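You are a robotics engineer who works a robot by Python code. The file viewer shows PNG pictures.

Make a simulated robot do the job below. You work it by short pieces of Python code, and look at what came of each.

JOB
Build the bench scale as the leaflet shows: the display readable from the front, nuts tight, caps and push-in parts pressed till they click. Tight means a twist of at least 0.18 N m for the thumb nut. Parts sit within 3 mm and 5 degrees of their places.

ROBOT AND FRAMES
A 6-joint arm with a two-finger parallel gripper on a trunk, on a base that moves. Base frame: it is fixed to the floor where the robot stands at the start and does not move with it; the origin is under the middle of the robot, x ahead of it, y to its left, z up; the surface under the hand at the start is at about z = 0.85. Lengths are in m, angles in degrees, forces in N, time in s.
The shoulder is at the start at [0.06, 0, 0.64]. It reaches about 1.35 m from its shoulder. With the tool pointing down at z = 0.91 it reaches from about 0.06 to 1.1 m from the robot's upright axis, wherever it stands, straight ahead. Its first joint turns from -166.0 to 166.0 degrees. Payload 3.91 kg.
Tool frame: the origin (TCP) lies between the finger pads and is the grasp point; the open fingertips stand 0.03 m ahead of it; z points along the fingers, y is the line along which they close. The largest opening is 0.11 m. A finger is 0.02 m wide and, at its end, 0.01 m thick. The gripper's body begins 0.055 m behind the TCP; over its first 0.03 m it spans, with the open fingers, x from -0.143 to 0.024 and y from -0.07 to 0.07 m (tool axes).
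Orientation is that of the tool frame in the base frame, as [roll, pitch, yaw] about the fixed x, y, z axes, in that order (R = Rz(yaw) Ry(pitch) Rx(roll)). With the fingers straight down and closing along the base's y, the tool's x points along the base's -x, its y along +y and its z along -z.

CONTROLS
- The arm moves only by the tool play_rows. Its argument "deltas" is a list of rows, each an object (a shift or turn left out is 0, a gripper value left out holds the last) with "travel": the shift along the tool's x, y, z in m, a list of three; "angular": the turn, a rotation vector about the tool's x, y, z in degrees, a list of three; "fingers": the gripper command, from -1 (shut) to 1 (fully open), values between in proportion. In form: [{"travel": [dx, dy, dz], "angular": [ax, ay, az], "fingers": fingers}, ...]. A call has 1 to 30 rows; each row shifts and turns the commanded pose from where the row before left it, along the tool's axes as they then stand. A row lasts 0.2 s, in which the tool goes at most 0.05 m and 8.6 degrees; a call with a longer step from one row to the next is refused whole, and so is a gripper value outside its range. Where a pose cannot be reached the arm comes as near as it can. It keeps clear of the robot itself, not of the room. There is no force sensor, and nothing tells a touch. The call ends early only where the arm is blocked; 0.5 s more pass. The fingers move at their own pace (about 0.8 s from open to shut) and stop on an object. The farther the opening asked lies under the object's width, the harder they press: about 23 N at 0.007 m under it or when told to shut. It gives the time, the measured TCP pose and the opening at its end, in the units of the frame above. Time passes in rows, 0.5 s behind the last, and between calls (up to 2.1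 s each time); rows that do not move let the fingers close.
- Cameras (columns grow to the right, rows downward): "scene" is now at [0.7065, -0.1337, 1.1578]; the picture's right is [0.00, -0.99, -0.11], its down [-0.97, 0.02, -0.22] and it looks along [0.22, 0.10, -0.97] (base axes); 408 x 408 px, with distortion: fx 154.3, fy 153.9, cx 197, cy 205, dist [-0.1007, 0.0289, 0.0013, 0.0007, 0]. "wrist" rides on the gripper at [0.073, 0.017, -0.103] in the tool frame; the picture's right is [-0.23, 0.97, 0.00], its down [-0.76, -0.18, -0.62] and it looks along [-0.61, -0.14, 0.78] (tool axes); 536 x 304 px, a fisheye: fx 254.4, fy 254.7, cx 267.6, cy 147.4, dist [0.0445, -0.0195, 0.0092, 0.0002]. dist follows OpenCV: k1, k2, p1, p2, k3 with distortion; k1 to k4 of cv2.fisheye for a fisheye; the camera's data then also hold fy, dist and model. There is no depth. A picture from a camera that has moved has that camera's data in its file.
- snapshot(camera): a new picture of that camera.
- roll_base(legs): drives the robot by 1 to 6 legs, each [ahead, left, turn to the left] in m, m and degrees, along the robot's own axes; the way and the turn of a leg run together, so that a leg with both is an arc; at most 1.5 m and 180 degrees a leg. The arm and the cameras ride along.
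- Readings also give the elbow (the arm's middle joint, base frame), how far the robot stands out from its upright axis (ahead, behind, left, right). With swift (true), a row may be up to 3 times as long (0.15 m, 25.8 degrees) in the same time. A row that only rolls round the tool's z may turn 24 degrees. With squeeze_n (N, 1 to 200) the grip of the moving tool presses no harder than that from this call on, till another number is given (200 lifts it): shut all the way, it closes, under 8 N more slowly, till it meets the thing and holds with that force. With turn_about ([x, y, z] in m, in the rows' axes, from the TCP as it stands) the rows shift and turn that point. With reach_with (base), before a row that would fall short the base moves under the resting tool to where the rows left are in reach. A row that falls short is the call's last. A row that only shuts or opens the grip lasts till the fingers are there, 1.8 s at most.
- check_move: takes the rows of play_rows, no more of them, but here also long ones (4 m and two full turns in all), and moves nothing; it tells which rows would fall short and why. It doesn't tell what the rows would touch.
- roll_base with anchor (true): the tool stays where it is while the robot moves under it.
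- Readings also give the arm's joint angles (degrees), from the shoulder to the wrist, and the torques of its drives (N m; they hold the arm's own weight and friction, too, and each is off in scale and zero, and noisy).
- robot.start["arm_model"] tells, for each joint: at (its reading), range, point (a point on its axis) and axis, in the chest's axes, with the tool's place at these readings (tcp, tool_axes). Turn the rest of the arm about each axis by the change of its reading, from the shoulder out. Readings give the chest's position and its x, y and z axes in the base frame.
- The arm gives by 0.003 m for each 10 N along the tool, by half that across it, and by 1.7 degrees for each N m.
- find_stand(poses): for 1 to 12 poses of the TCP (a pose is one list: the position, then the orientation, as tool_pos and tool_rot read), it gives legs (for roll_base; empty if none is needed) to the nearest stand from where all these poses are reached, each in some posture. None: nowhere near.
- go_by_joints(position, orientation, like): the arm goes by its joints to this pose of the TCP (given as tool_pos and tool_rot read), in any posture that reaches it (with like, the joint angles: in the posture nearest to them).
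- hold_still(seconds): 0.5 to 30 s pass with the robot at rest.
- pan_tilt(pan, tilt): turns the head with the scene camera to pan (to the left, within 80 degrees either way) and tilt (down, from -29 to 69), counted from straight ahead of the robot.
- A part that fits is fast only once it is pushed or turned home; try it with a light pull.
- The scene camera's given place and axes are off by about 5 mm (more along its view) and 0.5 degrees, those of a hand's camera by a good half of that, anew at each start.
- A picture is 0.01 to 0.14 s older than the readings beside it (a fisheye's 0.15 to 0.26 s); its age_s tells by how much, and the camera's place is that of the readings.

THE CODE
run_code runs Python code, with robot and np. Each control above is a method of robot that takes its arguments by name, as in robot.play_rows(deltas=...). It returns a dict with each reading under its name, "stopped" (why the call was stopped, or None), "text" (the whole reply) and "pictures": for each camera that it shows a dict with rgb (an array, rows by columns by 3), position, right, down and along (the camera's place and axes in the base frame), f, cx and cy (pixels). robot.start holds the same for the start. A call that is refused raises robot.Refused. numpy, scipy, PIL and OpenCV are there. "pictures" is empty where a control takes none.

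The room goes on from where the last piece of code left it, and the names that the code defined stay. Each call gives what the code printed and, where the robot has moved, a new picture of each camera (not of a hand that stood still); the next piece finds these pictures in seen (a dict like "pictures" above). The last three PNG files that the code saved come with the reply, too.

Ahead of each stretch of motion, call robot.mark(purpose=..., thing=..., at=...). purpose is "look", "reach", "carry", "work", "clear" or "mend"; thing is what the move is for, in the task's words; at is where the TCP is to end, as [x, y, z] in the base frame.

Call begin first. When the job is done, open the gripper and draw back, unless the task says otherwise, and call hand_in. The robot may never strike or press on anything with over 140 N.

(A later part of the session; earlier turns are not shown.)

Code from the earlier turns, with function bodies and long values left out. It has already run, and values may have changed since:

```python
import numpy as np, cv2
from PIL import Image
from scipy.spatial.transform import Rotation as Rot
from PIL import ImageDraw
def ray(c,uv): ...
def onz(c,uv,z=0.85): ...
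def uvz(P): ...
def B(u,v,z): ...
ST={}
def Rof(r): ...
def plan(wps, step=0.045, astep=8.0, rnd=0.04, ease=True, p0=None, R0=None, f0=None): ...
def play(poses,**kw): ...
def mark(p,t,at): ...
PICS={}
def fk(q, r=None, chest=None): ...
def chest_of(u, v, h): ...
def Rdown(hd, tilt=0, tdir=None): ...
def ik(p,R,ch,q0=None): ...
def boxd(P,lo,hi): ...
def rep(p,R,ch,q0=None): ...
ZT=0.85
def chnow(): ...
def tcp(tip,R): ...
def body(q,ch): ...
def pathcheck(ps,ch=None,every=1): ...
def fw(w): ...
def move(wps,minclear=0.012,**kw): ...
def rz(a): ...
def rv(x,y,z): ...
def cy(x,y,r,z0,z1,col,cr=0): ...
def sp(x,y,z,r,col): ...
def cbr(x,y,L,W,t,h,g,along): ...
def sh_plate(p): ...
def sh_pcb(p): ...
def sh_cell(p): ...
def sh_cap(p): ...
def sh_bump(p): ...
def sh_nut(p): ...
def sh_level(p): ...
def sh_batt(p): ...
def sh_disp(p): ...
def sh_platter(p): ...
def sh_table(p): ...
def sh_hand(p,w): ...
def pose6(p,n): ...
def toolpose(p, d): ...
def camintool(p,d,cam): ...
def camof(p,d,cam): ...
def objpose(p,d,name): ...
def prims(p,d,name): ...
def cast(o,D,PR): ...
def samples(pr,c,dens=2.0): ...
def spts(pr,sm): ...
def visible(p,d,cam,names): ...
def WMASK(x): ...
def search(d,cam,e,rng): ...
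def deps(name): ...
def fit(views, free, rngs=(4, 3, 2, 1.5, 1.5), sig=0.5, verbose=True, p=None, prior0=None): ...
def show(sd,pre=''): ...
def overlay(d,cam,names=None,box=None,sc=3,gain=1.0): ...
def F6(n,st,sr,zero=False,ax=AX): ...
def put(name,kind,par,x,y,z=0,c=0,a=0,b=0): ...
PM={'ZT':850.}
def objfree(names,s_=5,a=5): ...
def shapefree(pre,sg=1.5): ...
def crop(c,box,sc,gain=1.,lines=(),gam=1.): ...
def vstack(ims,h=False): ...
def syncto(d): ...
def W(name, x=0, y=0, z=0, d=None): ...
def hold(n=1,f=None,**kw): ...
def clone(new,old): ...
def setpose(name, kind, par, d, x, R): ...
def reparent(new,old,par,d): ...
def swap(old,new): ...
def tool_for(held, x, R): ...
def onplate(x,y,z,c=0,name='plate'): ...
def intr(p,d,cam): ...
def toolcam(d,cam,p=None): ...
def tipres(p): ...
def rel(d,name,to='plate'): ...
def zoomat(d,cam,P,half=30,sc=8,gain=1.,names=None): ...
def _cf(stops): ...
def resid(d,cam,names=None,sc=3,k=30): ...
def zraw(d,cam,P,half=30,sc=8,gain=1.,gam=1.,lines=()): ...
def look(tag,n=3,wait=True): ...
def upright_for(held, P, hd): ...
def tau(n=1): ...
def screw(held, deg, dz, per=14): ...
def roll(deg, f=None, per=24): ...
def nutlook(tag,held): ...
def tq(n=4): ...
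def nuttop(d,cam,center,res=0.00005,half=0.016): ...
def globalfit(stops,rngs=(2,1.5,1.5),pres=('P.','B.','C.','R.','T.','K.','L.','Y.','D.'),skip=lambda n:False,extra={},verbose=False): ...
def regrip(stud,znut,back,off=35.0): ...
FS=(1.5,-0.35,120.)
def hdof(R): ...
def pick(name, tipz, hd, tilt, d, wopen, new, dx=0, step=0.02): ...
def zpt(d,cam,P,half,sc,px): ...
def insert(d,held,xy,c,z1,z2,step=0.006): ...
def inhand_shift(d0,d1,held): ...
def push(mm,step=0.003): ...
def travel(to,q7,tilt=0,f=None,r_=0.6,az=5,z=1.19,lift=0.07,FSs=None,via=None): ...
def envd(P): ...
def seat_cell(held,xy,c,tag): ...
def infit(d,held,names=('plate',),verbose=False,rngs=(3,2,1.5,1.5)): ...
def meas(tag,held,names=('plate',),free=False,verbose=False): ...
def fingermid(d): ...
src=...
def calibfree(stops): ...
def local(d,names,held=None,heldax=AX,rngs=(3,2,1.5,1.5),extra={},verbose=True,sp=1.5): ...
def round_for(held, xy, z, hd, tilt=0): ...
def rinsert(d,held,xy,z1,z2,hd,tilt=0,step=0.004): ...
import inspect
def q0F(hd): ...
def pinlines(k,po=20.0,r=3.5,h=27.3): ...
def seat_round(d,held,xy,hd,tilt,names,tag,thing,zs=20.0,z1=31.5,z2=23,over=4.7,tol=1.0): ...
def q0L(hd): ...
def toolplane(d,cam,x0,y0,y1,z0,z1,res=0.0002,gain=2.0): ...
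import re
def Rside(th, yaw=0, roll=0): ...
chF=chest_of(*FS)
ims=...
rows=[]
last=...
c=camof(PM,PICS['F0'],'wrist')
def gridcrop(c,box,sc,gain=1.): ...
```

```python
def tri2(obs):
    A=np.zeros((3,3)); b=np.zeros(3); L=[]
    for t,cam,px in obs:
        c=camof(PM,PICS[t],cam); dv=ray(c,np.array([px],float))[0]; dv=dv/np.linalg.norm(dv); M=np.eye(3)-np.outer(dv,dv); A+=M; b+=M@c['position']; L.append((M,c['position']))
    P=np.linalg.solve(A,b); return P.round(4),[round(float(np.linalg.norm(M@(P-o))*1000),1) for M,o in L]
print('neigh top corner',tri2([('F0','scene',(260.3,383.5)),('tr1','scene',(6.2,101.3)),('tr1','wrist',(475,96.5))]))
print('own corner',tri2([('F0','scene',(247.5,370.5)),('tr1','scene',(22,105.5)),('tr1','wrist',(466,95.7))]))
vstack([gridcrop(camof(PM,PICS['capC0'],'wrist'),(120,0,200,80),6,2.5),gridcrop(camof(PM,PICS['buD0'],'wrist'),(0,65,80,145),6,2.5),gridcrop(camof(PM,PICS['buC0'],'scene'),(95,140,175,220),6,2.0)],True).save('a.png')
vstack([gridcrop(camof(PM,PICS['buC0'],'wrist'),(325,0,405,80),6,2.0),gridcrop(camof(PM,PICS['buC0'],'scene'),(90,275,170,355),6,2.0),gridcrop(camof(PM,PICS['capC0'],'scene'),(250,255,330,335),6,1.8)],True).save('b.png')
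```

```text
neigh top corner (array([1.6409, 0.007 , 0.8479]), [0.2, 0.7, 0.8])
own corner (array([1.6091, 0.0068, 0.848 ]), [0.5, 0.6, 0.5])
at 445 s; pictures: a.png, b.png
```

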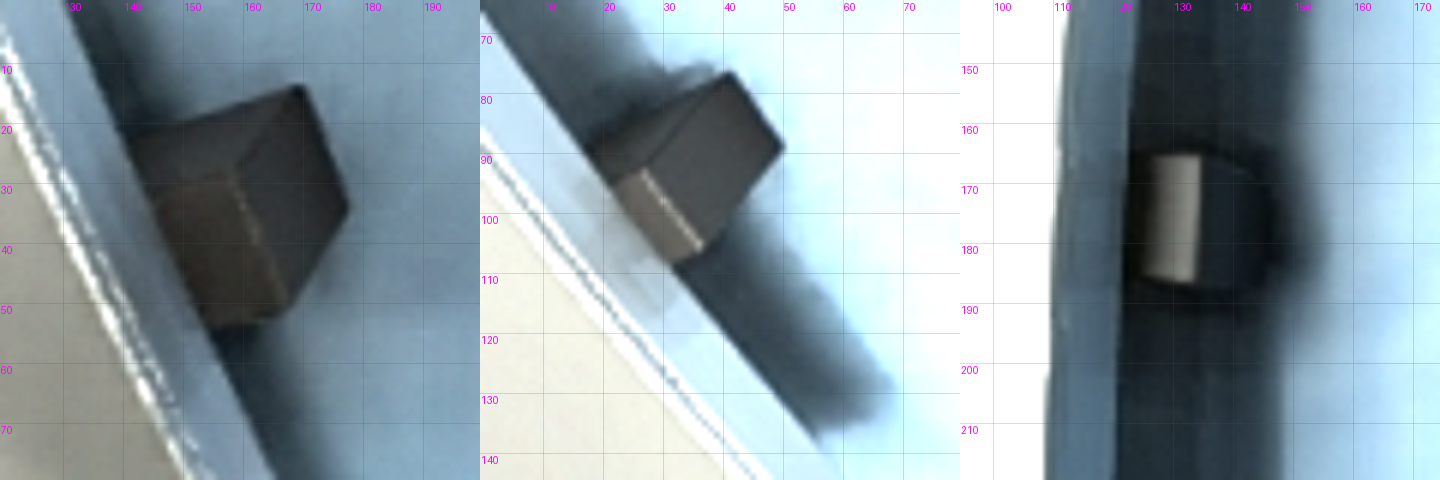

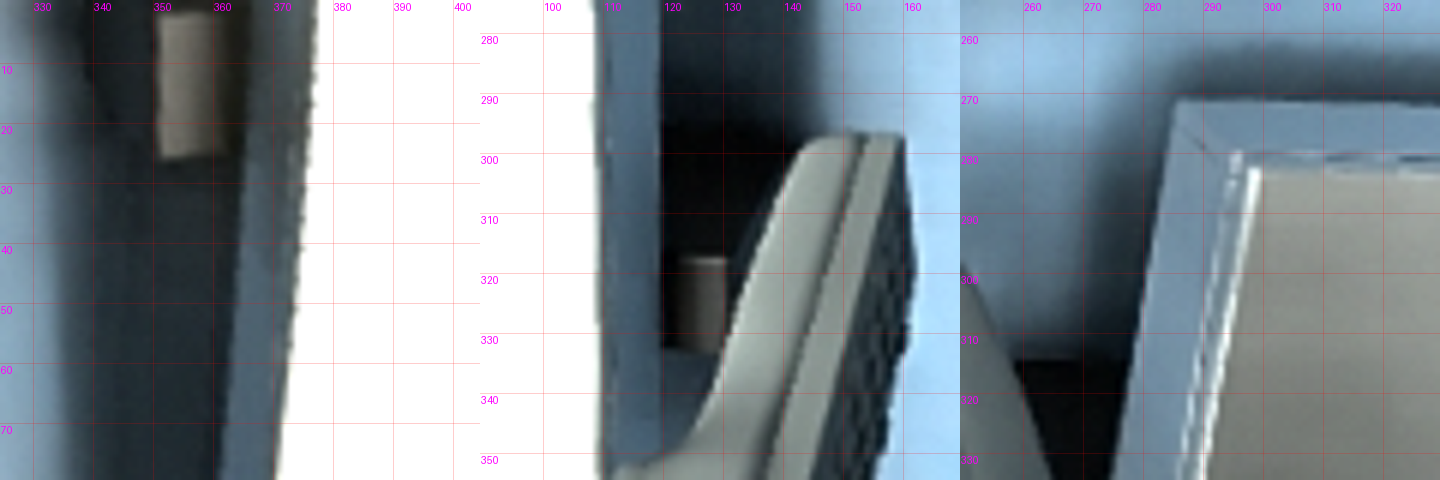

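```python
zt=PM['ZT']/1000
c=camof(PM,PICS['capC0'],'wrist'); bots=[onz(c,np.array(px,float),zt) for px in((169.7,13.5),(177.7,34))]; print(np.round(bots,4))
print('top',tri2([('capC0','wrist',(158.3,28)),('buD0','wrist',(26.5,92.5))]),tri2([('capC0','wrist',(167,51)),('buD0','wrist',(36.5,106))]))
for z in (0.024,0.025):
    print(z,[onz(c,np.array(px,float),zt+z).round(4) for px in((158.3,28),(167,51))])
    c2=camof(PM,PICS['buC0'],'scene'); print([onz(c2,np.array(px,float),zt+z).round(4) for px in((134,165.3),(133,186.5),(130,317.3),(130,332.5))])
# refit platter over all close views
views=[(PICS[t],cam,['platter']) for t in('capB0','capC0','buC0','buD0','capD0','F0') for cam in('scene','wrist')]
sd=fit(views,{'platter.x':1,'platter.y':1,'platter.z':1,'platter.c':.5,'T.L':.5,'T.W':.5,'T.H':.5}); show(sd)
```

```text
[[1.2778 0.2678 0.8496]
 [1.2628 0.2676 0.8496]]
top (array([1.2783, 0.2671, 0.8746]), [0.4, 0.4]) (array([1.2632, 0.2677, 0.8744]), [0.2, 0.2])
0.024 [array([1.2776, 0.2676, 0.8736]), array([1.2626, 0.2681, 0.8736])]
[array([1.2624, 0.4661, 0.8736]), array([1.2775, 0.4663, 0.8736]), array([1.3824, 0.4661, 0.8736]), array([1.3968, 0.4661, 0.8736])]
0.025 [array([1.2778, 0.2671, 0.8746]), array([1.263 , 0.2677, 0.8746])]
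[array([1.2625, 0.4665, 0.8746]), array([1.2775, 0.4667, 0.8746]), array([1.3814, 0.4665, 0.8746]), array([1.3957, 0.4665, 0.8746])]
capB0 s platter n70 0.12 | capC0 s platter n59 0.28 | capC0 w platter n92 0.22 | buC0 s platter n92 0.30 | buC0 w platter n34 0.33 | buD0 w platter n70 0.32 | capD0 w platter n24 0.16 | F0 s platter n170 0.09 | F0 w platter n152 0.26
platter.x 1330.08±0.07, platter.y 367.48±0.06, platter.z 39.21±0.06, platter.c -0.01±0.04, T.L 124.99±0.07, T.W 89.87±0.06, T.H 15.01±0.10
at 445 s; pictures: none, as the robot has not moved
```

```python
for FSx in ((1.5,-0.35,120),(1.56,-0.35,120)):
    chF=chest_of(*FSx); print(FSx)
    for hd in (184,200):
        for tilt in (10,15,20):
            R=Rdown(hd,tilt); print(hd,tilt,'level',rep(tcp(W('level',0,0,9.5),R),R,chF,q0F(hd)),'| ring',rep(tcp(W('plate',79.95,-100,9.5),R),R,chF,q0F(hd)))
```

```text
(1.5, -0.35, 120)
184 10 level leaf 307 elbow table 36 upper wall 46 grip q2 38 q3 55 q6 -84 | ring leaf 17 fore table 74 head wall 354 grip q2 20 q3 82 q6 -58
184 15 level leaf 319 elbow table 37 upper wall 45 grip q2 38 q3 56 q6 -86 | ring leaf 29 fore table 79 head wall 353 grip q2 19 q3 84 q6 -61
184 20 level leaf 331 elbow table 38 upper wall 44 grip q2 37 q3 57 q6 -88 | ring leaf 43 fore table 84 head wall 352 grip q2 18 q3 86 q6 -65
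200 10 level leaf 307 elbow table 26 upper wall 34 grip q2 39 q3 52 q6 -100 | ring leaf 21 fore table 74 head wall 342 grip q2 21 q3 80 q6 -74
200 15 level leaf 319 elbow table 23 upper wall 29 grip q2 40 q3 52 q6 -101 | ring leaf 36 fore table 79 head wall 338 grip q2 21 q3 82 q6 -77
200 20 level leaf 330 elbow table 19 upper wall 25 grip q2 40 q3 51 q6 -102 | ring leaf 51 fore table 84 head wall 333 grip q2 20 q3 83 q6 -81
(1.56, -0.35, 120)
184 10 level leaf 330 elbow table 28 upper wall 46 grip q2 40 q3 52 q6 -80 | ring leaf 22 fore table 74 head wall 354 grip q2 24 q3 76 q6 -54
184 15 level leaf 342 elbow table 30 upper wall 45 grip q2 39 q3 53 q6 -82 | ring leaf 35 fore table 79 head wall 353 grip q2 23 q3 78 q6 -57
184 20 level leaf 354 elbow table 31 upper wall 44 grip q2 39 q3 54 q6 -84 | ring leaf 48 fore table 84 head wall 352 grip q2 22 q3 80 q6 -60
200 10 level leaf 330 elbow table 17 upper wall 34 grip q2 41 q3 49 q6 -96 | ring leaf 27 fore table 74 head wall 342 grip q2 25 q3 74 q6 -71
200 15 level leaf 342 elbow table 14 upper wall 29 grip q2 42 q3 49 q6 -97 | ring leaf 42 fore table 79 head wall 338 grip q2 25 q3 76 q6 -74
200 20 level leaf 355 elbow table 11 upper wall 25 grip q2 42 q3 49 q6 -98 | ring leaf 57 fore table 84 head wall 333 grip q2 24 q3 77 q6 -77
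at 445 s; pictures: none, as the robot has not moved
```

```python
put('dispP','disp','plate',-29.9,-100.2,0.0,c=0.3); swap('dispH','dispP')
mark('clear','display',ST['cp']+[0,0,0.07]); hold(1,fw(0.048))
R=Rdown(178,18); g=tcp(W('level',0,0,50),R)
mark('reach','bubble level',g)
r=travel('F',-55,tilt=18,f=fw(0.048),via=B(0.76,0.40,1.08))
print(uvz(ST['cp']))
```

```text
rows 10 ikerr 0.0000 {'leaf': (44, 'grip'), 'table': (99, 'head'), 'wall': (244, 'head')} q5 66.0 92.0 q6 -59.0 -9.0
end [  1.5001  -0.35   120.    ] base-table 0.013 base-wall 0.1 min v -0.52 {'leaf': (np.float64(0.116), 'head'), 'table': (np.float64(0.212), 'upper'), 'wall': (np.float64(0.246), 'head')}
[[0.64, 0.42], [0.63, 0.37], [0.61, 0.31], [0.6, 0.26], [0.59, 0.21], [0.58, 0.15], [0.58, 0.16], [0.57, 0.16], [0.57, 0.16], [0.57, 0.16], [0.57, 0.16], [0.68, 0.11], [0.8, 0.08], [0.92, 0.08], [1.04, 0.1], [1.16, 0.14]]
base [  1.5013  -0.3321 121.4   ] None cut short: leg 3
[1.1502 0.1579 1.1872]
at 459 s; pictures: scene, wrist
```

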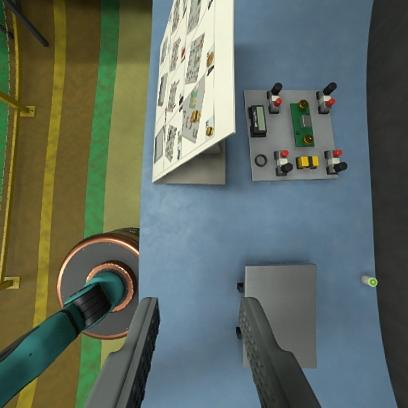

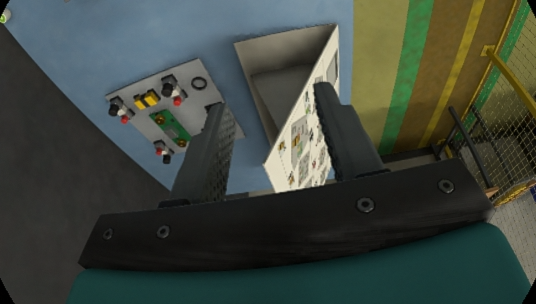

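```python
move([(g+[0,0,0.05],R,fw(0.045)),(g,R,fw(0.045))],rnd=0.04,minclear=0.02)
d=look('lv0'); local(d,['plate','pcbP','level','platter','buBR'],extra={**objfree(['level'],3,3),'L.r':.5,'L.h':.7,'L.gr':.7,'L.gh':.4},sp=3,rngs=(5,3,2,1.5,1.5))
vstack([zoomat(d,c,uvz(W('level',0,0,9)),30,8) for c in('scene','wrist')],True).save('a.png')
```

```text
rows 14 ikerr 0.0000 {'leaf': (119, 'head'), 'table': (42, 'upper'), 'wall': (50, 'grip')} q5 84.0 91.0 q6 -81.0 -61.0
t 462.2 stopped None uvz [1.2666 0.6344 0.931 ] rot [-179.8, 18.1, -28.3] w 0.0451
  q [22.6, 33.4, 0.0, 59.1, 17.9, 83.8, -80.9] tau [0.3, -55.15, 0.63, -20.71, 0.53, -0.02, 0.02] err mm [-1.1  0.7  2.9] deg [ 0.21 -0.   -0.06]
lv0 s level n68 0.06 | lv0 w level n98 0.16 | lv0 w platter n50 0.08
lv0#.x 0.53±0.99, lv0#.y -0.62±0.88, lv0#.z -0.70±0.58, lv0#.a -0.04±0.11, lv0#.b 0.02±0.11, lv0#.c 0.01±0.11, lv0#.p 0.12±0.03, lv0#.t -0.01±0.11, level.x 1258.80±0.91, level.y 634.34±0.85, L.r 11.69±0.07, L.h 16.95±0.51, L.gr 11.71±0.08, L.gh -0.09±0.40
at 463 s; pictures: scene, wrist, a.png
```

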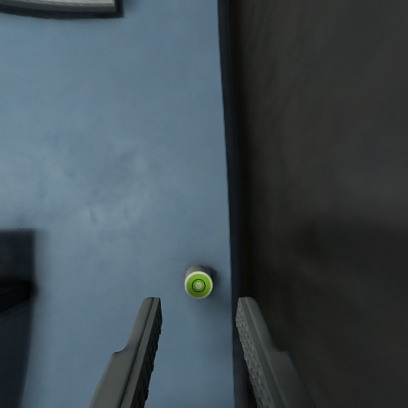

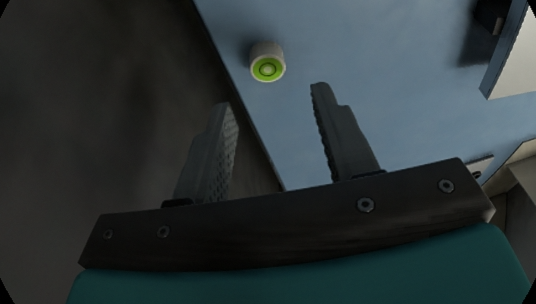

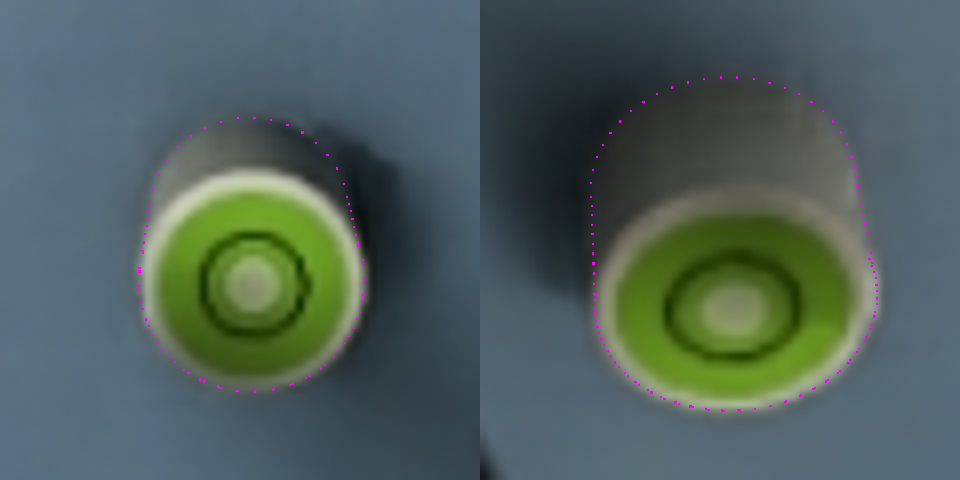

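```python
PM['L.gr']=9.9; PM['L.gh']=0.2
local(d,['level','platter'],extra={**objfree(['level'],3,3),'L.r':.5,'L.h':.7,'L.gr':.7,'L.gh':(0.1,.2)},sp=3,rngs=(2,1.5,1.5,1.5))
vstack([zoomat(d,c,uvz(W('level',0,0,9)),30,8) for c in('scene','wrist')],True).save('a.png')
```

```text
lv0 s level n81 0.08 | lv0 w level n113 0.14 | lv0 w platter n50 0.08
lv0#.x 0.51±0.99, lv0#.y -0.66±0.87, lv0#.z -0.61±0.57, lv0#.a -0.01±0.11, lv0#.b 0.03±0.11, lv0#.c 0.01±0.11, lv0#.p 0.08±0.03, lv0#.t -0.01±0.11, level.x 1258.83±0.91, level.y 634.44±0.84, L.r 11.64±0.07, L.h 17.21±0.50, L.gr 9.85±0.05, L.gh 0.23±0.14
at 463 s; pictures: a.png
```

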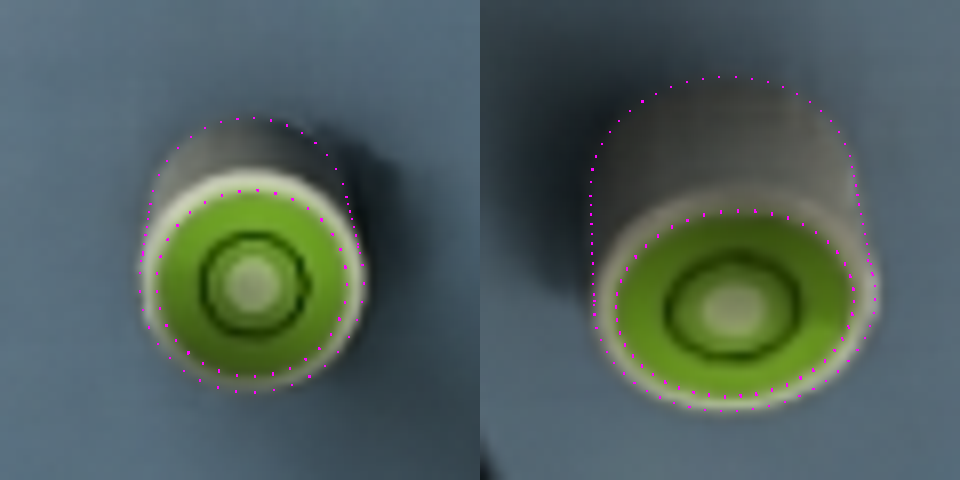

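```python
mark('reach','bubble level',tcp(W('level',0,0,10),Rdown(178,18)))
g,R=pick('level',10,178,18,d,0.04,'levelH',dx=2); PM['levelH.c']=0.
RXY=(79.95,-100.04)
p,Rp=round_for('levelH',RXY,13,186,18)
mark('carry','bubble level',p)
move([(g+[0,0,0.08],R),(B(1.08,0.40,0.975),Rp),(p+[0,0,0.06],Rp),(p,Rp)],rnd=0.03,minclear=0.02)
d,x=meas('lv1','levelH',('plate','pcbP','cellFR','dispP'),free=True,verbose=True)
vstack([zoomat(d,c,uvz(W('plate',*RXY,13)),45,6,gain=1.5) for c in('scene','wrist')],True).save('a.png')
```

```text
rows 4 ikerr 0.0000 {'leaf': (327, 'elbow'), 'table': (42, 'upper'), 'wall': (50, 'grip')} q5 80.0 83.0 q6 -82.0 -81.0
t 464.0 stopped None uvz [1.2672 0.6359 0.8887] rot [179.9, 17.8, -28.3] w 0.0401
  q [22.5, 33.7, 0.0, 63.0, 17.8, 80.1, -82.0] tau [1.12, -55.94, 0.51, -20.98, 0.74, 0.02, -0.03] err mm [1.8 1.  0.6] deg [-0.18 -0.13  0.03]
gripped 0.0224 [-5.0, -0.0, -38.9, -0.0, 18.0, -178.0]
rows 14 ikerr 0.0000 {'leaf': (42, 'fore'), 'table': (42, 'upper'), 'wall': (50, 'grip')} q5 68.0 87.0 q6 -81.0 -63.0
t 468.4 stopped None uvz [0.9458 0.326  0.9088] rot [179.9, 17.7, -20.2] w 0.0224
  q [-5.8, 17.1, 0.0, 86.5, 16.4, 67.6, -64.2] tau [1.17, -40.35, 0.41, -21.47, 0.54, -0.14, -0.05] err mm [ 0.  -1.  -2.1] deg [-0.19 -0.25  0.13]
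lv1 s plate n396 0.14 | lv1 s pcbP n79 0.37 | lv1 s cellFR n91 0.39 | lv1 s dispP n223 0.19 | lv1 s levelH n120 0.18 | lv1 w plate n453 0.11 | lv1 w pcbP n41 0.32 | lv1 w cellFR n99 0.62 | lv1 w dispP n35 0.20 | lv1 w levelH n139 0.16
lv1#.x 0.27±0.04, lv1#.y 0.44±0.04, lv1#.z 0.81±0.07, lv1#.a 0.07±0.03, lv1#.b -0.11±0.04, lv1#.c -0.04±0.02, lv1#.p 0.07±0.01, lv1#.t -0.15±0.02, levelH.x -4.19±0.07, levelH.z -38.68±0.06, levelH.b 17.95±0.25, levelH.y -0.03±0.08, levelH.a 0.08±0.28
lv1 on plate [  80.5   -99.91   11.68   -0.11   -0.37 -177.91] in hand [-4.19, -0.03, -38.68, 0.08, 17.95, 0.0] true-cmd [ 1.   0.2 -1.7] tau [0.68, -41.39, 0.45, -20.92, 0.54, -0.16, -0.05] w 0.0224
at 469 s; pictures: scene, wrist, a.png
```

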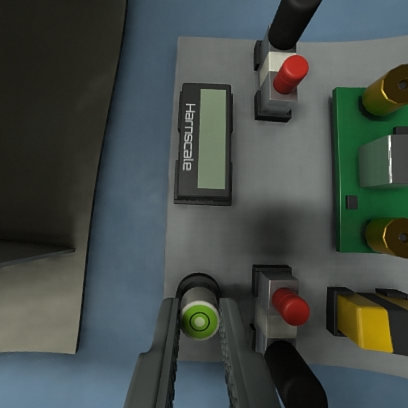

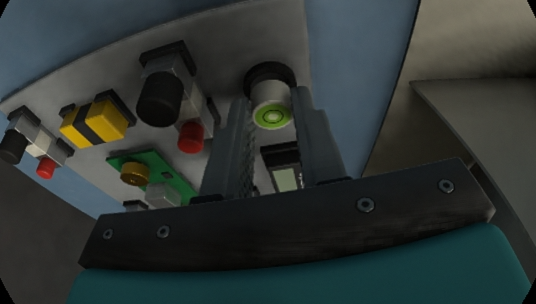

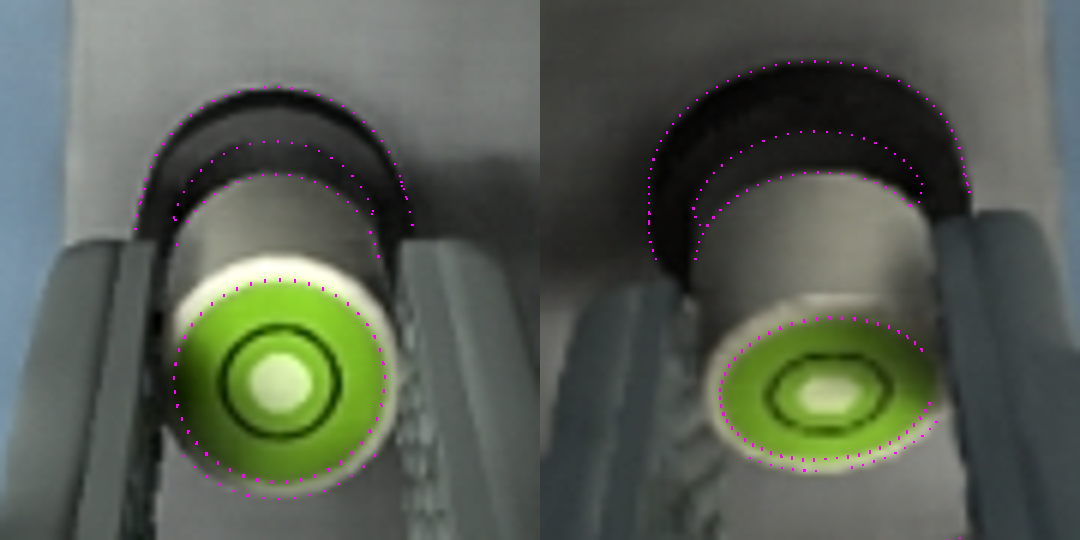

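```python
mark('carry','bubble level',round_for('levelH',RXY,3.5,186,18)[0])
rinsert(d,'levelH',(RXY[0]+0.12,RXY[1]+0.03),8.5,3.5,186,18,step=0.003)
d,x=meas('lv2','levelH',('plate','pcbP','dispP'),free=True)
vstack([zoomat(d,c,uvz(W('plate',*RXY,10)),45,6,gain=1.5) for c in('scene','wrist')],True).save('a.png')
```

```text
rows 4 ikerr 0.0000 {'leaf': (40, 'fore'), 'table': (86, 'head'), 'wall': (351, 'grip')} q5 67.0 67.0 q6 -65.0 -64.0
lv2 on plate [  80.21  -99.86    3.62   -0.18   -0.17 -177.91] in hand [-4.25, -0.03, -38.62, 0.09, 18.2, 0.0] true-cmd [0.1 0.3 0.1] tau [0.57, -41.81, 0.43, -21.31, 0.53, -0.04, -0.02] w 0.0224
at 471 s; pictures: scene, wrist, a.png
```

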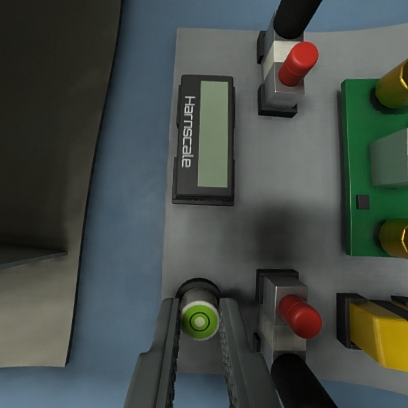

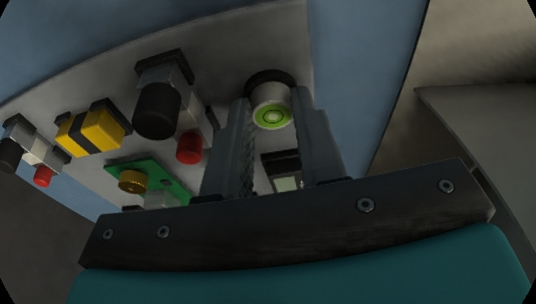

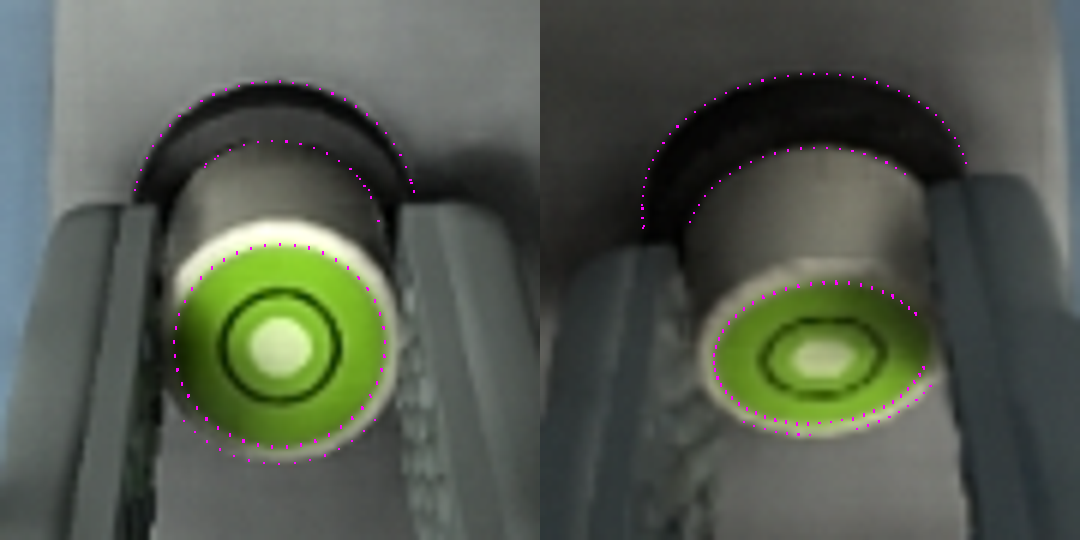

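```python
mark('work','bubble level',round_for('levelH',RXY,0,186,18)[0])
syncto(d); p2,R2=round_for('levelH',(RXY[0]+0.1,RXY[1]+0.05),-4.7,186,18); play(plan([(p2,R2)],step=0.003,ease=False))
d,x=meas('lv3','levelH',('plate','pcbP','dispP'),free=True)
vstack([zoomat(d,c,uvz(W('plate',*RXY,10)),45,6,gain=1.5) for c in('scene','wrist')],True).save('a.png')
```

```text
lv3 on plate [  80.11 -100.08    0.64   -0.2    -0.41 -177.85] in hand [-4.28, -0.02, -38.64, 0.08, 18.54, 0.0] true-cmd [-0.   0.1  5.4] tau [1.71, -31.39, 0.35, -15.35, -0.15, -0.22, -0.01] w 0.0224
at 472 s; pictures: scene, wrist, a.png
```

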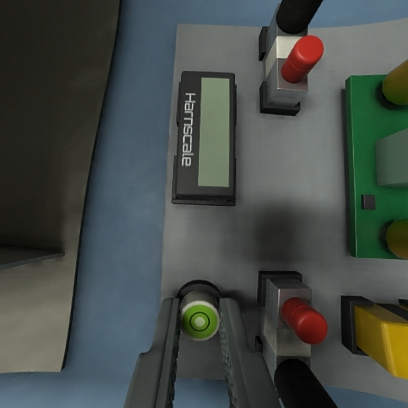

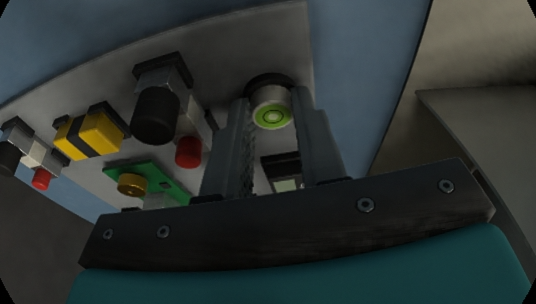

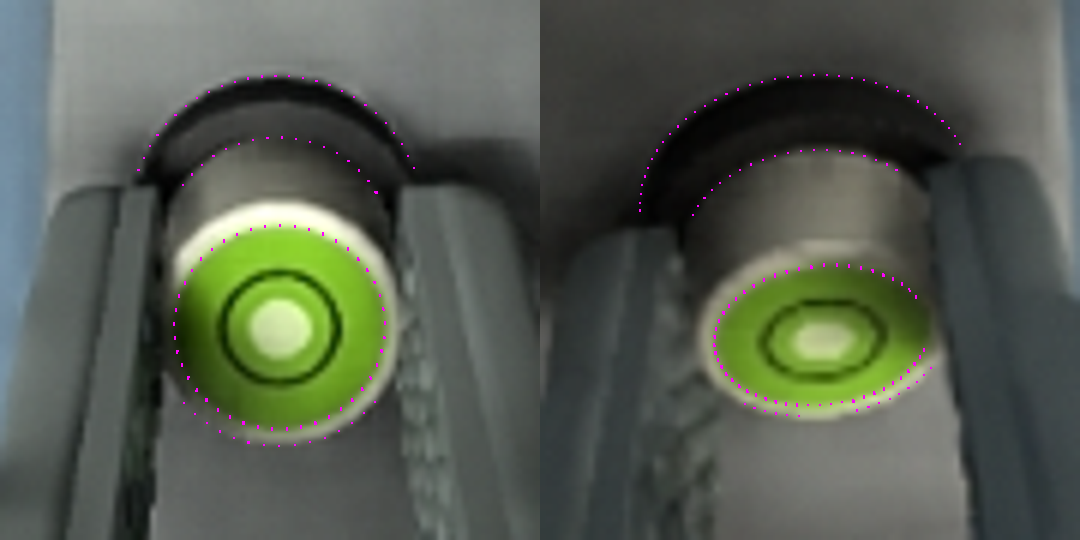

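```python
push(-7.2)
d,x=meas('lv4','levelH',('plate','pcbP','dispP'),free=True)
```

```text
lv4 on plate [  80.12 -100.1     0.65   -0.32   -0.62 -177.83] in hand [-4.3, -0.02, -38.61, 0.11, 18.59, 0.0] true-cmd [-0.1  0.1 -1.8] tau [1.92, -45.82, 0.54, -25.03, 0.52, -0.72, -0.01] w 0.0224
at 473 s; pictures: scene, wrist
```

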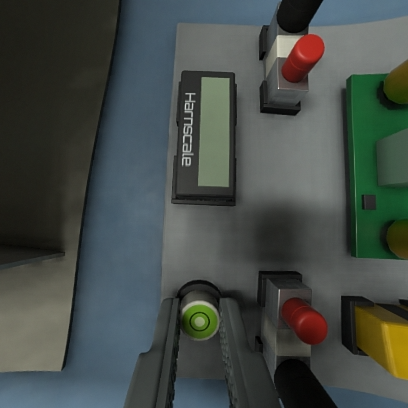

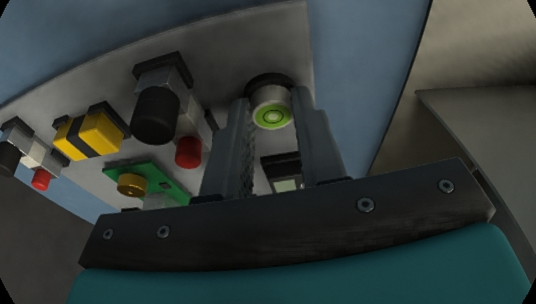

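```python
print({k:round(float(v),1) for k,v in PM.items() if k[:2] in('Y.','N.','B.')}, [round(float(PM[n+'.z']),1) for n in('nutAP','nutBP','pcbP','battP')])
_body1=body
def body(q,ch):
    o=_body1(q,ch); pts,ax,T=fk(q,chest=ch)
    g=np.array([[x,y,z] for x in np.linspace(-0.026,0.026,3) for y in np.linspace(-0.054,0.054,7) for z in np.linspace(-0.14,-0.055,5)])
    o['grip']=(g@T.T+pts[7],0.001)
    o['wrist']=(o['wrist'][0],0.054)
    return o
_envd1=envd
def envd(P):
    a,b,c=_envd1(P); Q=uvz(P)
    nb=boxd(Q,np.array([1.6,0.0,0.78]),np.array([2.8,0.68,ZT])); dev=boxd(Q,np.array([1.725,0.435,0.85]),np.array([2.4,0.68,1.03]))
    return a,np.minimum(b,nb),np.minimum(c,dev)
def scoop(D,th,hz,w=0.04,yoff=0.):
    # TCP pose for the lower fingertip D mm inside the platter's right edge, pad hz mm above the table at that edge
    yaw=PM['platter.c']; R=Rside(th,yaw); E=W('platter',PM['T.L'],yoff,0); E[2]=PM['ZT']/1000+hz/1000
    T=E+R[:,2]*D/1000
    return T-0.030*R[:,2]+w*R[:,1],R
p,R=scoop(42,9,21.3); print(uvz(p),uvz(R[:,0]).round(2),uvz(R[:,1]).round(2),uvz(R[:,2]).round(2))
pre,Rpre=scoop(-12,35,12); pre=pre+[0,0,0.02]
wps=[(ST['cp']+[0,0,0.075],None,fw(0.036)),(B(1.22,0.34,1.02),Rot.from_matrix(np.array([ST['cR'],Rpre])).mean().as_matrix(),fw(0.08)),(pre+[0,0,0.06],Rpre,fw(0.08)),(pre,Rpre,fw(0.08))]
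ps=plan(wps,rnd=0.04); pathcheck(ps)
for x in ps: print((uvz(x[0])*1000).round(),(uvz(x[0]+x[1]@np.array([0,-0.05,0.03]))*1000).round(),(uvz(x[0]+x[1]@np.array([0,0.05,0.03]))*1000).round())
qpre,_=ik(pre,Rpre,chnow(),[43,11,0,98,48,88,-23]); print(qpre.round())
for D,th,hz in((-8,33,14),(12,24,20.5),(26,15,21),(42,9,21.3)):
    p,R=scoop(D,th,hz); print(D,th,rep(p,R,chnow(),qpre))
```

```text
{'B.hx': 64.1, 'B.hy': 27.0, 'B.t': 3.2, 'B.cx': 15.4, 'B.cy': 11.5, 'B.ch': 18.0, 'B.hd': 49.9, 'B.hr': 4.0, 'B.kx': 27.0, 'B.ky': 19.1, 'B.ka': 5.0, 'B.kb': 3.8, 'B.kh': 2.3, 'N.r': 12.7, 'N.h': 14.7, 'N.hr': 3.2, 'Y.L': 23.5, 'Y.W': 12.4, 'Y.H': 18.2, 'Y.b': 6.7, 'Y.e': 0.4, 'N.z': 5.0} [9.6, 9.9, 5.9, 0.9]
[1.437  0.3675 0.9085] [-0. -1. -0.] [-0.16  0.    0.99] [-0.99  0.   -0.16]
rows 17 ikerr 0.0000 {'leaf': (46, 'fore'), 'table': (74, 'grip'), 'wall': (58, 'wrist')} q5 69.0 92.0 q6 -64.0 -22.0
[946. 327. 926.] [932. 376. 897.] [942. 276. 897.]
[954. 327. 967.] [939. 376. 939.] [950. 277. 939.]
[987. 329. 982.] [977. 377. 950.] [977. 277. 957.]
[1029.  331.  989.] [1022.  377.  954.] [1012.  279.  968.]
[1071.  333.  995.] [1067.  377.  957.] [1048.  281.  980.]
[1113.  335. 1002.] [1112.  376.  961.] [1084.  285.  992.]
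[1154.  337. 1009.] [1157.  375.  965.] [1121.  290. 1003.]
[1196.  339. 1016.] [1201.  373.  969.] [1158.  295. 1014.]
[1236.  342. 1018.] [1243.  372.  968.] [1193.  303. 1021.]
[1274.  346. 1015.] [1281.  371.  963.] [1227.  312. 1023.]
[1312.  350. 1012.] [1319.  371.  958.] [1262.  322. 1024.]
[1349.  354. 1009.] [1357.  370.  953.] [1297.  332. 1024.]
[1387.  359. 1005.] [1394.  369.  948.] [1334.  343. 1024.]
[1425.  363. 1002.] [1431.  368.  944.] [1371.  355. 1023.]
[1458.  366.  994.] [1462.  367.  936.] [1404.  366. 1018.]
[1467.  367.  956.] [1471.  367.  898.] [1413.  367.  979.]
[1467.  367.  938.] [1471.  367.  880.] [1413.  367.  962.]
[ 46.   9.   0. 103.  53.  89. -26.]
-8 33 leaf 494 upper table 51 grip wall 56 wrist q2 10 q3 104 q6 -28
12 24 leaf 493 upper table 35 grip wall 52 wrist q2 11 q3 106 q6 -31
26 15 leaf 492 upper table 21 grip wall 47 wrist q2 12 q3 108 q6 -34
42 9 leaf 491 upper table 12 grip wall 52 wrist q2 13 q3 109 q6 -35
at 473 s; pictures: none, as the robot has not moved
```

```python
put('levelP','level','plate',80.1,-100.1,0.65); swap('levelH','levelP')
mark('clear','bubble level',ST['cp']+[0,0,0.07]); hold(1,fw(0.036))
mark('reach','platter',pre)
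move(wps,rnd=0.04,minclear=0.03)
d=look('pl0'); local(d,['platter','plate'],sp=3,rngs=(6,4,3,2,1.5))
vstack([overlay(d,'scene',None,None,2),overlay(d,'wrist',None,None,2)],True).save('a.png')
```

```text
rows 17 ikerr 0.0000 {'leaf': (46, 'fore'), 'table': (74, 'grip'), 'wall': (58, 'wrist')} q5 69.0 92.0 q6 -64.0 -22.0
t 478.4 stopped None uvz [1.4669 0.3686 0.9371] rot [125.0, -0.1, -116.5] w 0.08
  q [45.7, 9.0, 0.0, 102.9, 52.6, 88.5, -26.0] tau [0.07, -33.12, 0.21, -19.92, 1.3, 0.52, -0.09] err mm [ 0.9  0.9 -1.3] deg [-0.09  0.04 -0.19]
pl0 s platter n234 0.11 | pl0 s plate n86 0.10 | pl0 w platter n72 0.34 | pl0 w plate n99 0.17
pl0#.x -0.78±0.12, pl0#.y -0.38±0.21, pl0#.z 1.12±0.20, pl0#.a 0.08±0.06, pl0#.b 0.01±0.03, pl0#.c -0.07±0.03, pl0#.p -0.07±0.02, pl0#.t 0.11±0.04
at 479 s; pictures: scene, wrist, a.png
```

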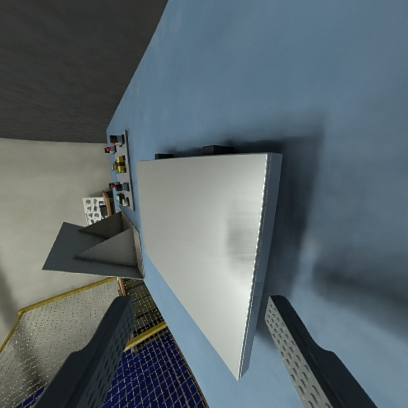

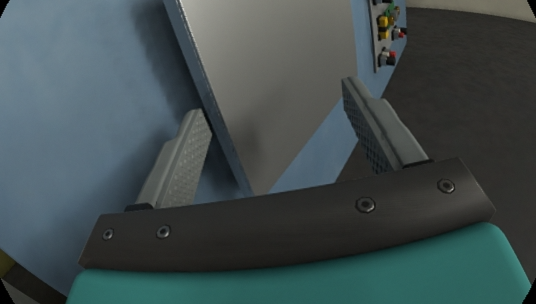

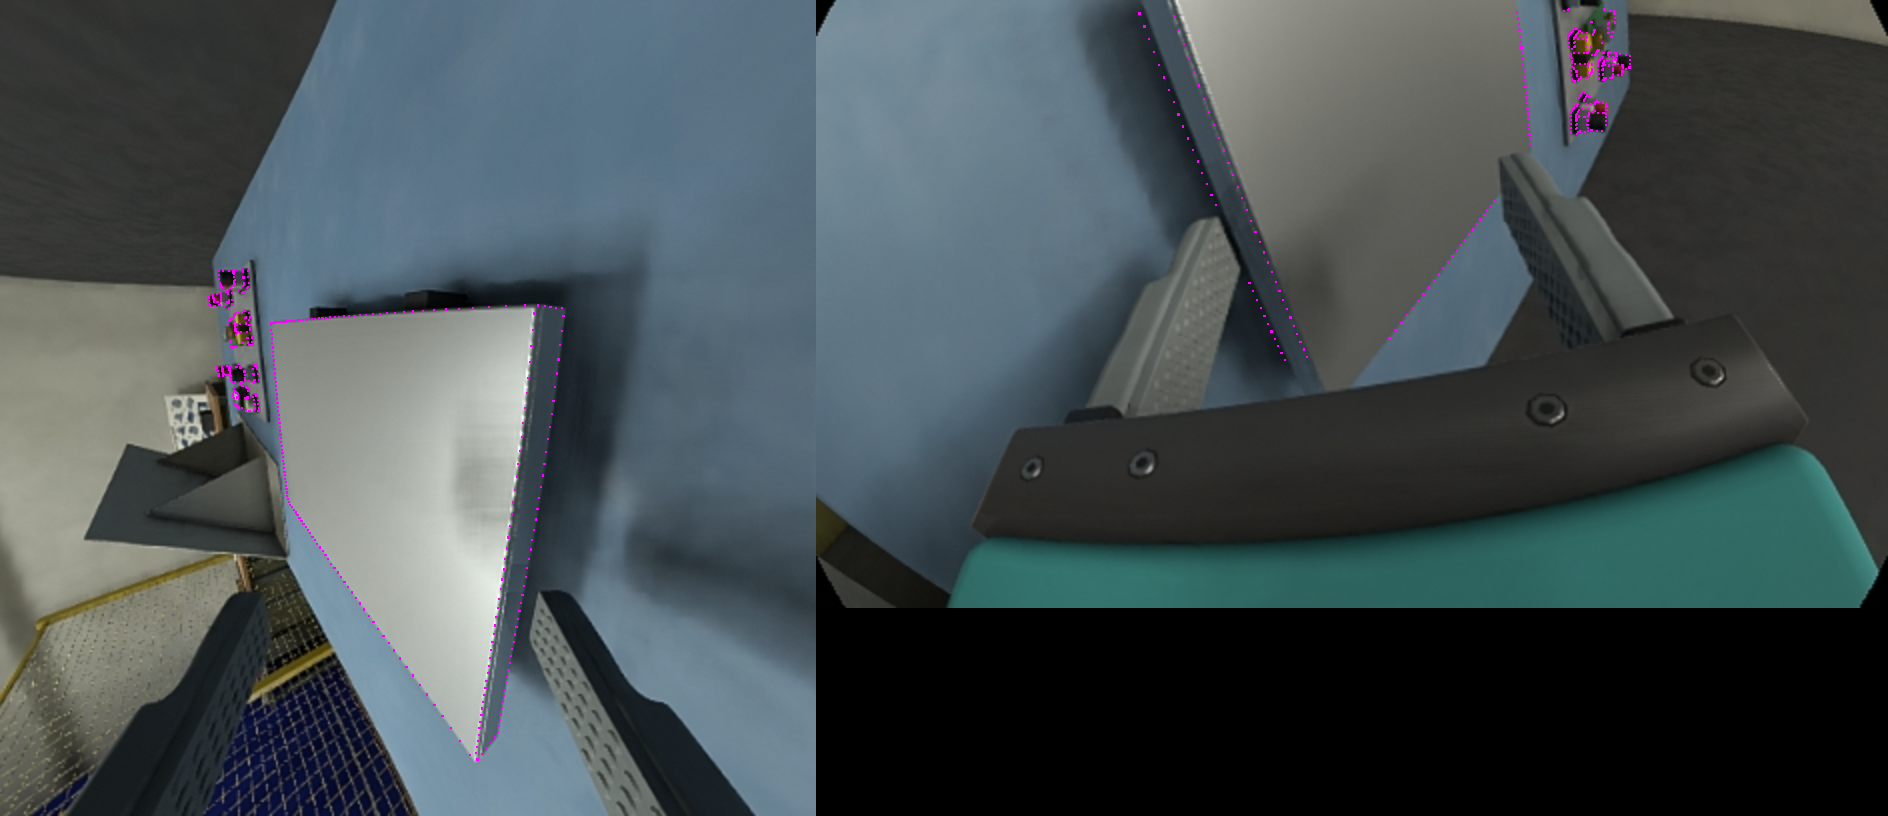

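```python
vstack([overlay(d,'wrist',None,(140,0,290,200),5,1.6),overlay(d,'scene',None,(220,130,310,230),8,1.3)],True).save('a.png')
print({k:round(float(v),2) for k,v in PM.items() if k.startswith(('wc.','sc.','hp.','h0%','h1%','h2%'))})
print(d['wrist']['age_s'],d['scene']['age_s'])
```

```text
{'sc.z': -7.8, 'sc.x': -1.79, 'sc.y': 1.06, 'sc.a': 0.03, 'sc.b': 0.36, 'sc.c': -0.19, 'wc.x': -2.9, 'wc.y': -3.33, 'wc.z': 3.17, 'wc.a': 0.22, 'wc.b': -0.15, 'wc.c': 0.16, 'hp.x': 0.02, 'hp.y': 0.18, 'hp.z': -0.17, 'hp.a': 0.01, 'hp.b': -0.02, 'hp.c': 0.0, 'h0%.a': 0.02, 'h0%.b': -0.0, 'sc.f': -0.12, 'sc.g': 0.01, 'sc.u': -0.32, 'sc.v': -0.55, 'sc.k': -0.01, 'sc.l': 0.0, 'wc.f': 0.03, 'wc.g': -0.13, 'wc.u': -0.59, 'wc.v': -0.48, 'wc.k': -0.06, 'wc.l': 0.0}
0.205 0.026
at 479 s; pictures: a.png
```

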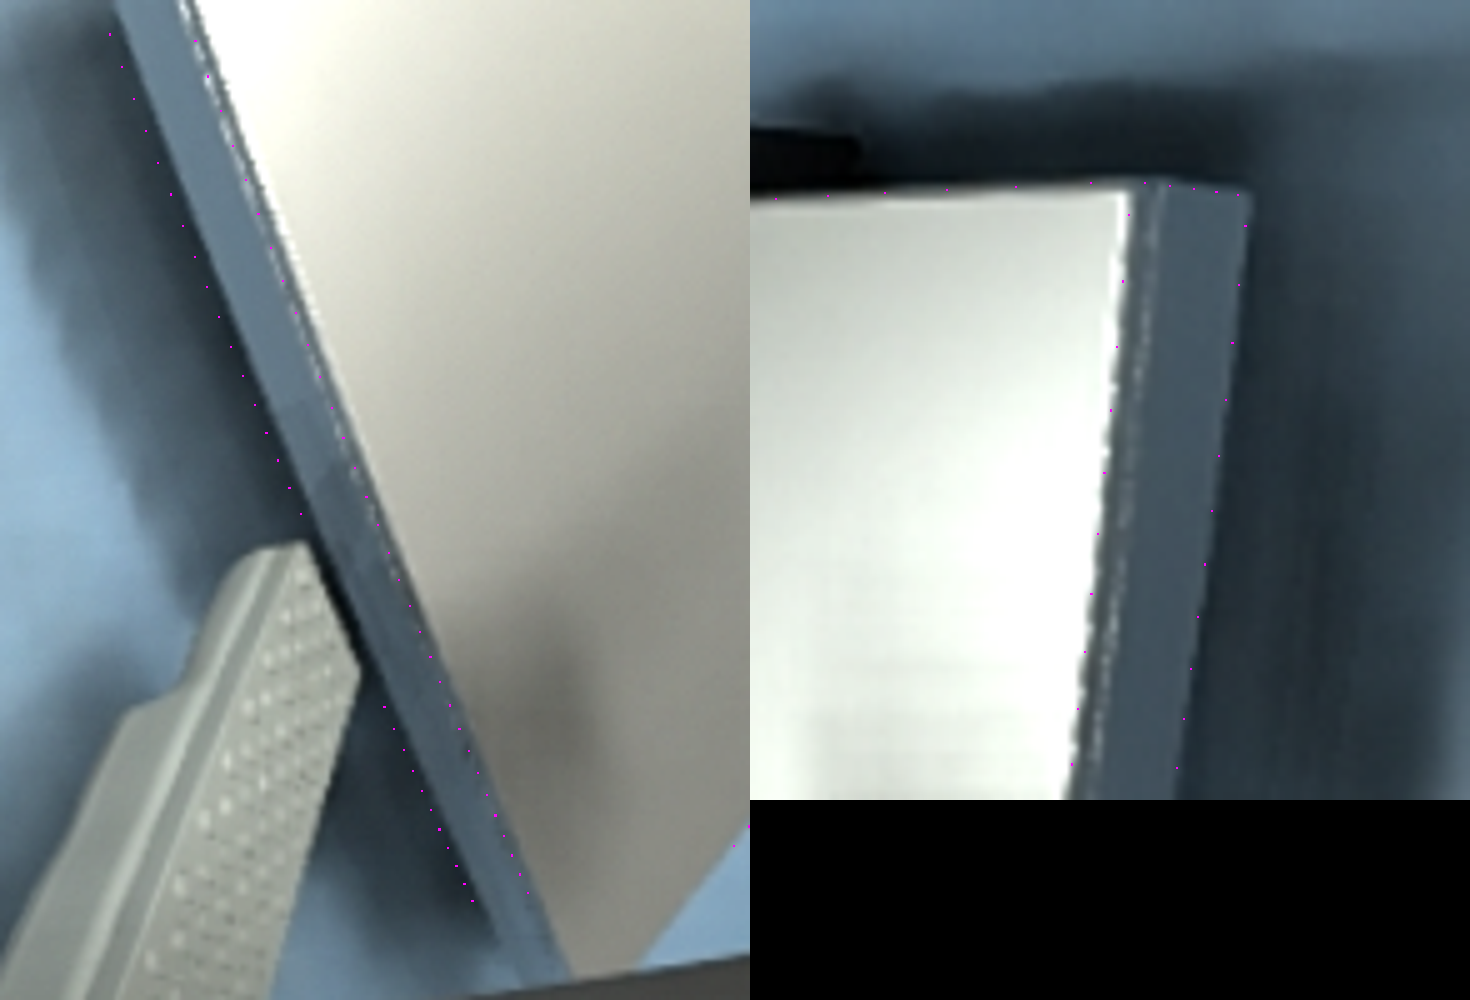

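```python
print(d['r']['head pan, tilt'], PICS['lv4']['r']['head pan, tilt'])
m=re.search(r'def camintool\(.*?(?=\ndef |\Z)',src,re.S); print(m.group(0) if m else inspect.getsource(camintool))
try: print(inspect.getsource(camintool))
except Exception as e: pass
keep={k:PM[k] for k in PM if k.startswith('pl0#')}
for cam in('scene','wrist'):
    PM.update(keep)
    if cam=='wrist': PM['pl0#.z']-=1.5; PM['pl0#.x']+=1.0
    sd=fit([(d,cam,['platter','plate','buFR','buBR','battP','levelP'])],F6('pl0#',3,.4,True),rngs=(5,4,3,2,1.5)); show(sd)
    overlay(d,cam,None,None,2).save({'scene':'a.png','wrist':'b.png'}[cam])
PM.update(keep)
```

```text
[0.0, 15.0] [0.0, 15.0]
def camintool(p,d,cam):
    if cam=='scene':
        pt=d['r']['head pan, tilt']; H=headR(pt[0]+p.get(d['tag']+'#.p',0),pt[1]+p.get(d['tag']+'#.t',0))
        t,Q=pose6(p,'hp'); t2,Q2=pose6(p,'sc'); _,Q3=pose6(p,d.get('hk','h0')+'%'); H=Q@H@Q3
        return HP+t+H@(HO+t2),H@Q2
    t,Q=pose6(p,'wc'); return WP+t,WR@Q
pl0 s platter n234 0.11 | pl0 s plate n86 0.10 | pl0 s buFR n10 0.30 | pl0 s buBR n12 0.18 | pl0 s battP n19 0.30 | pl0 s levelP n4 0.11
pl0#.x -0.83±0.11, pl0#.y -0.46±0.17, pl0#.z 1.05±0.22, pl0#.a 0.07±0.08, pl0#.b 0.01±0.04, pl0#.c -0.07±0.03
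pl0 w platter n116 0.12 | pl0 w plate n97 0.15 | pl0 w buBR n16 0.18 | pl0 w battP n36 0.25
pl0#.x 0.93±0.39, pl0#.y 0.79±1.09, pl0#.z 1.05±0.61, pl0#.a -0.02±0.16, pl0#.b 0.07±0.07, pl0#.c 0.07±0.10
at 479 s; pictures: a.png, b.png
```

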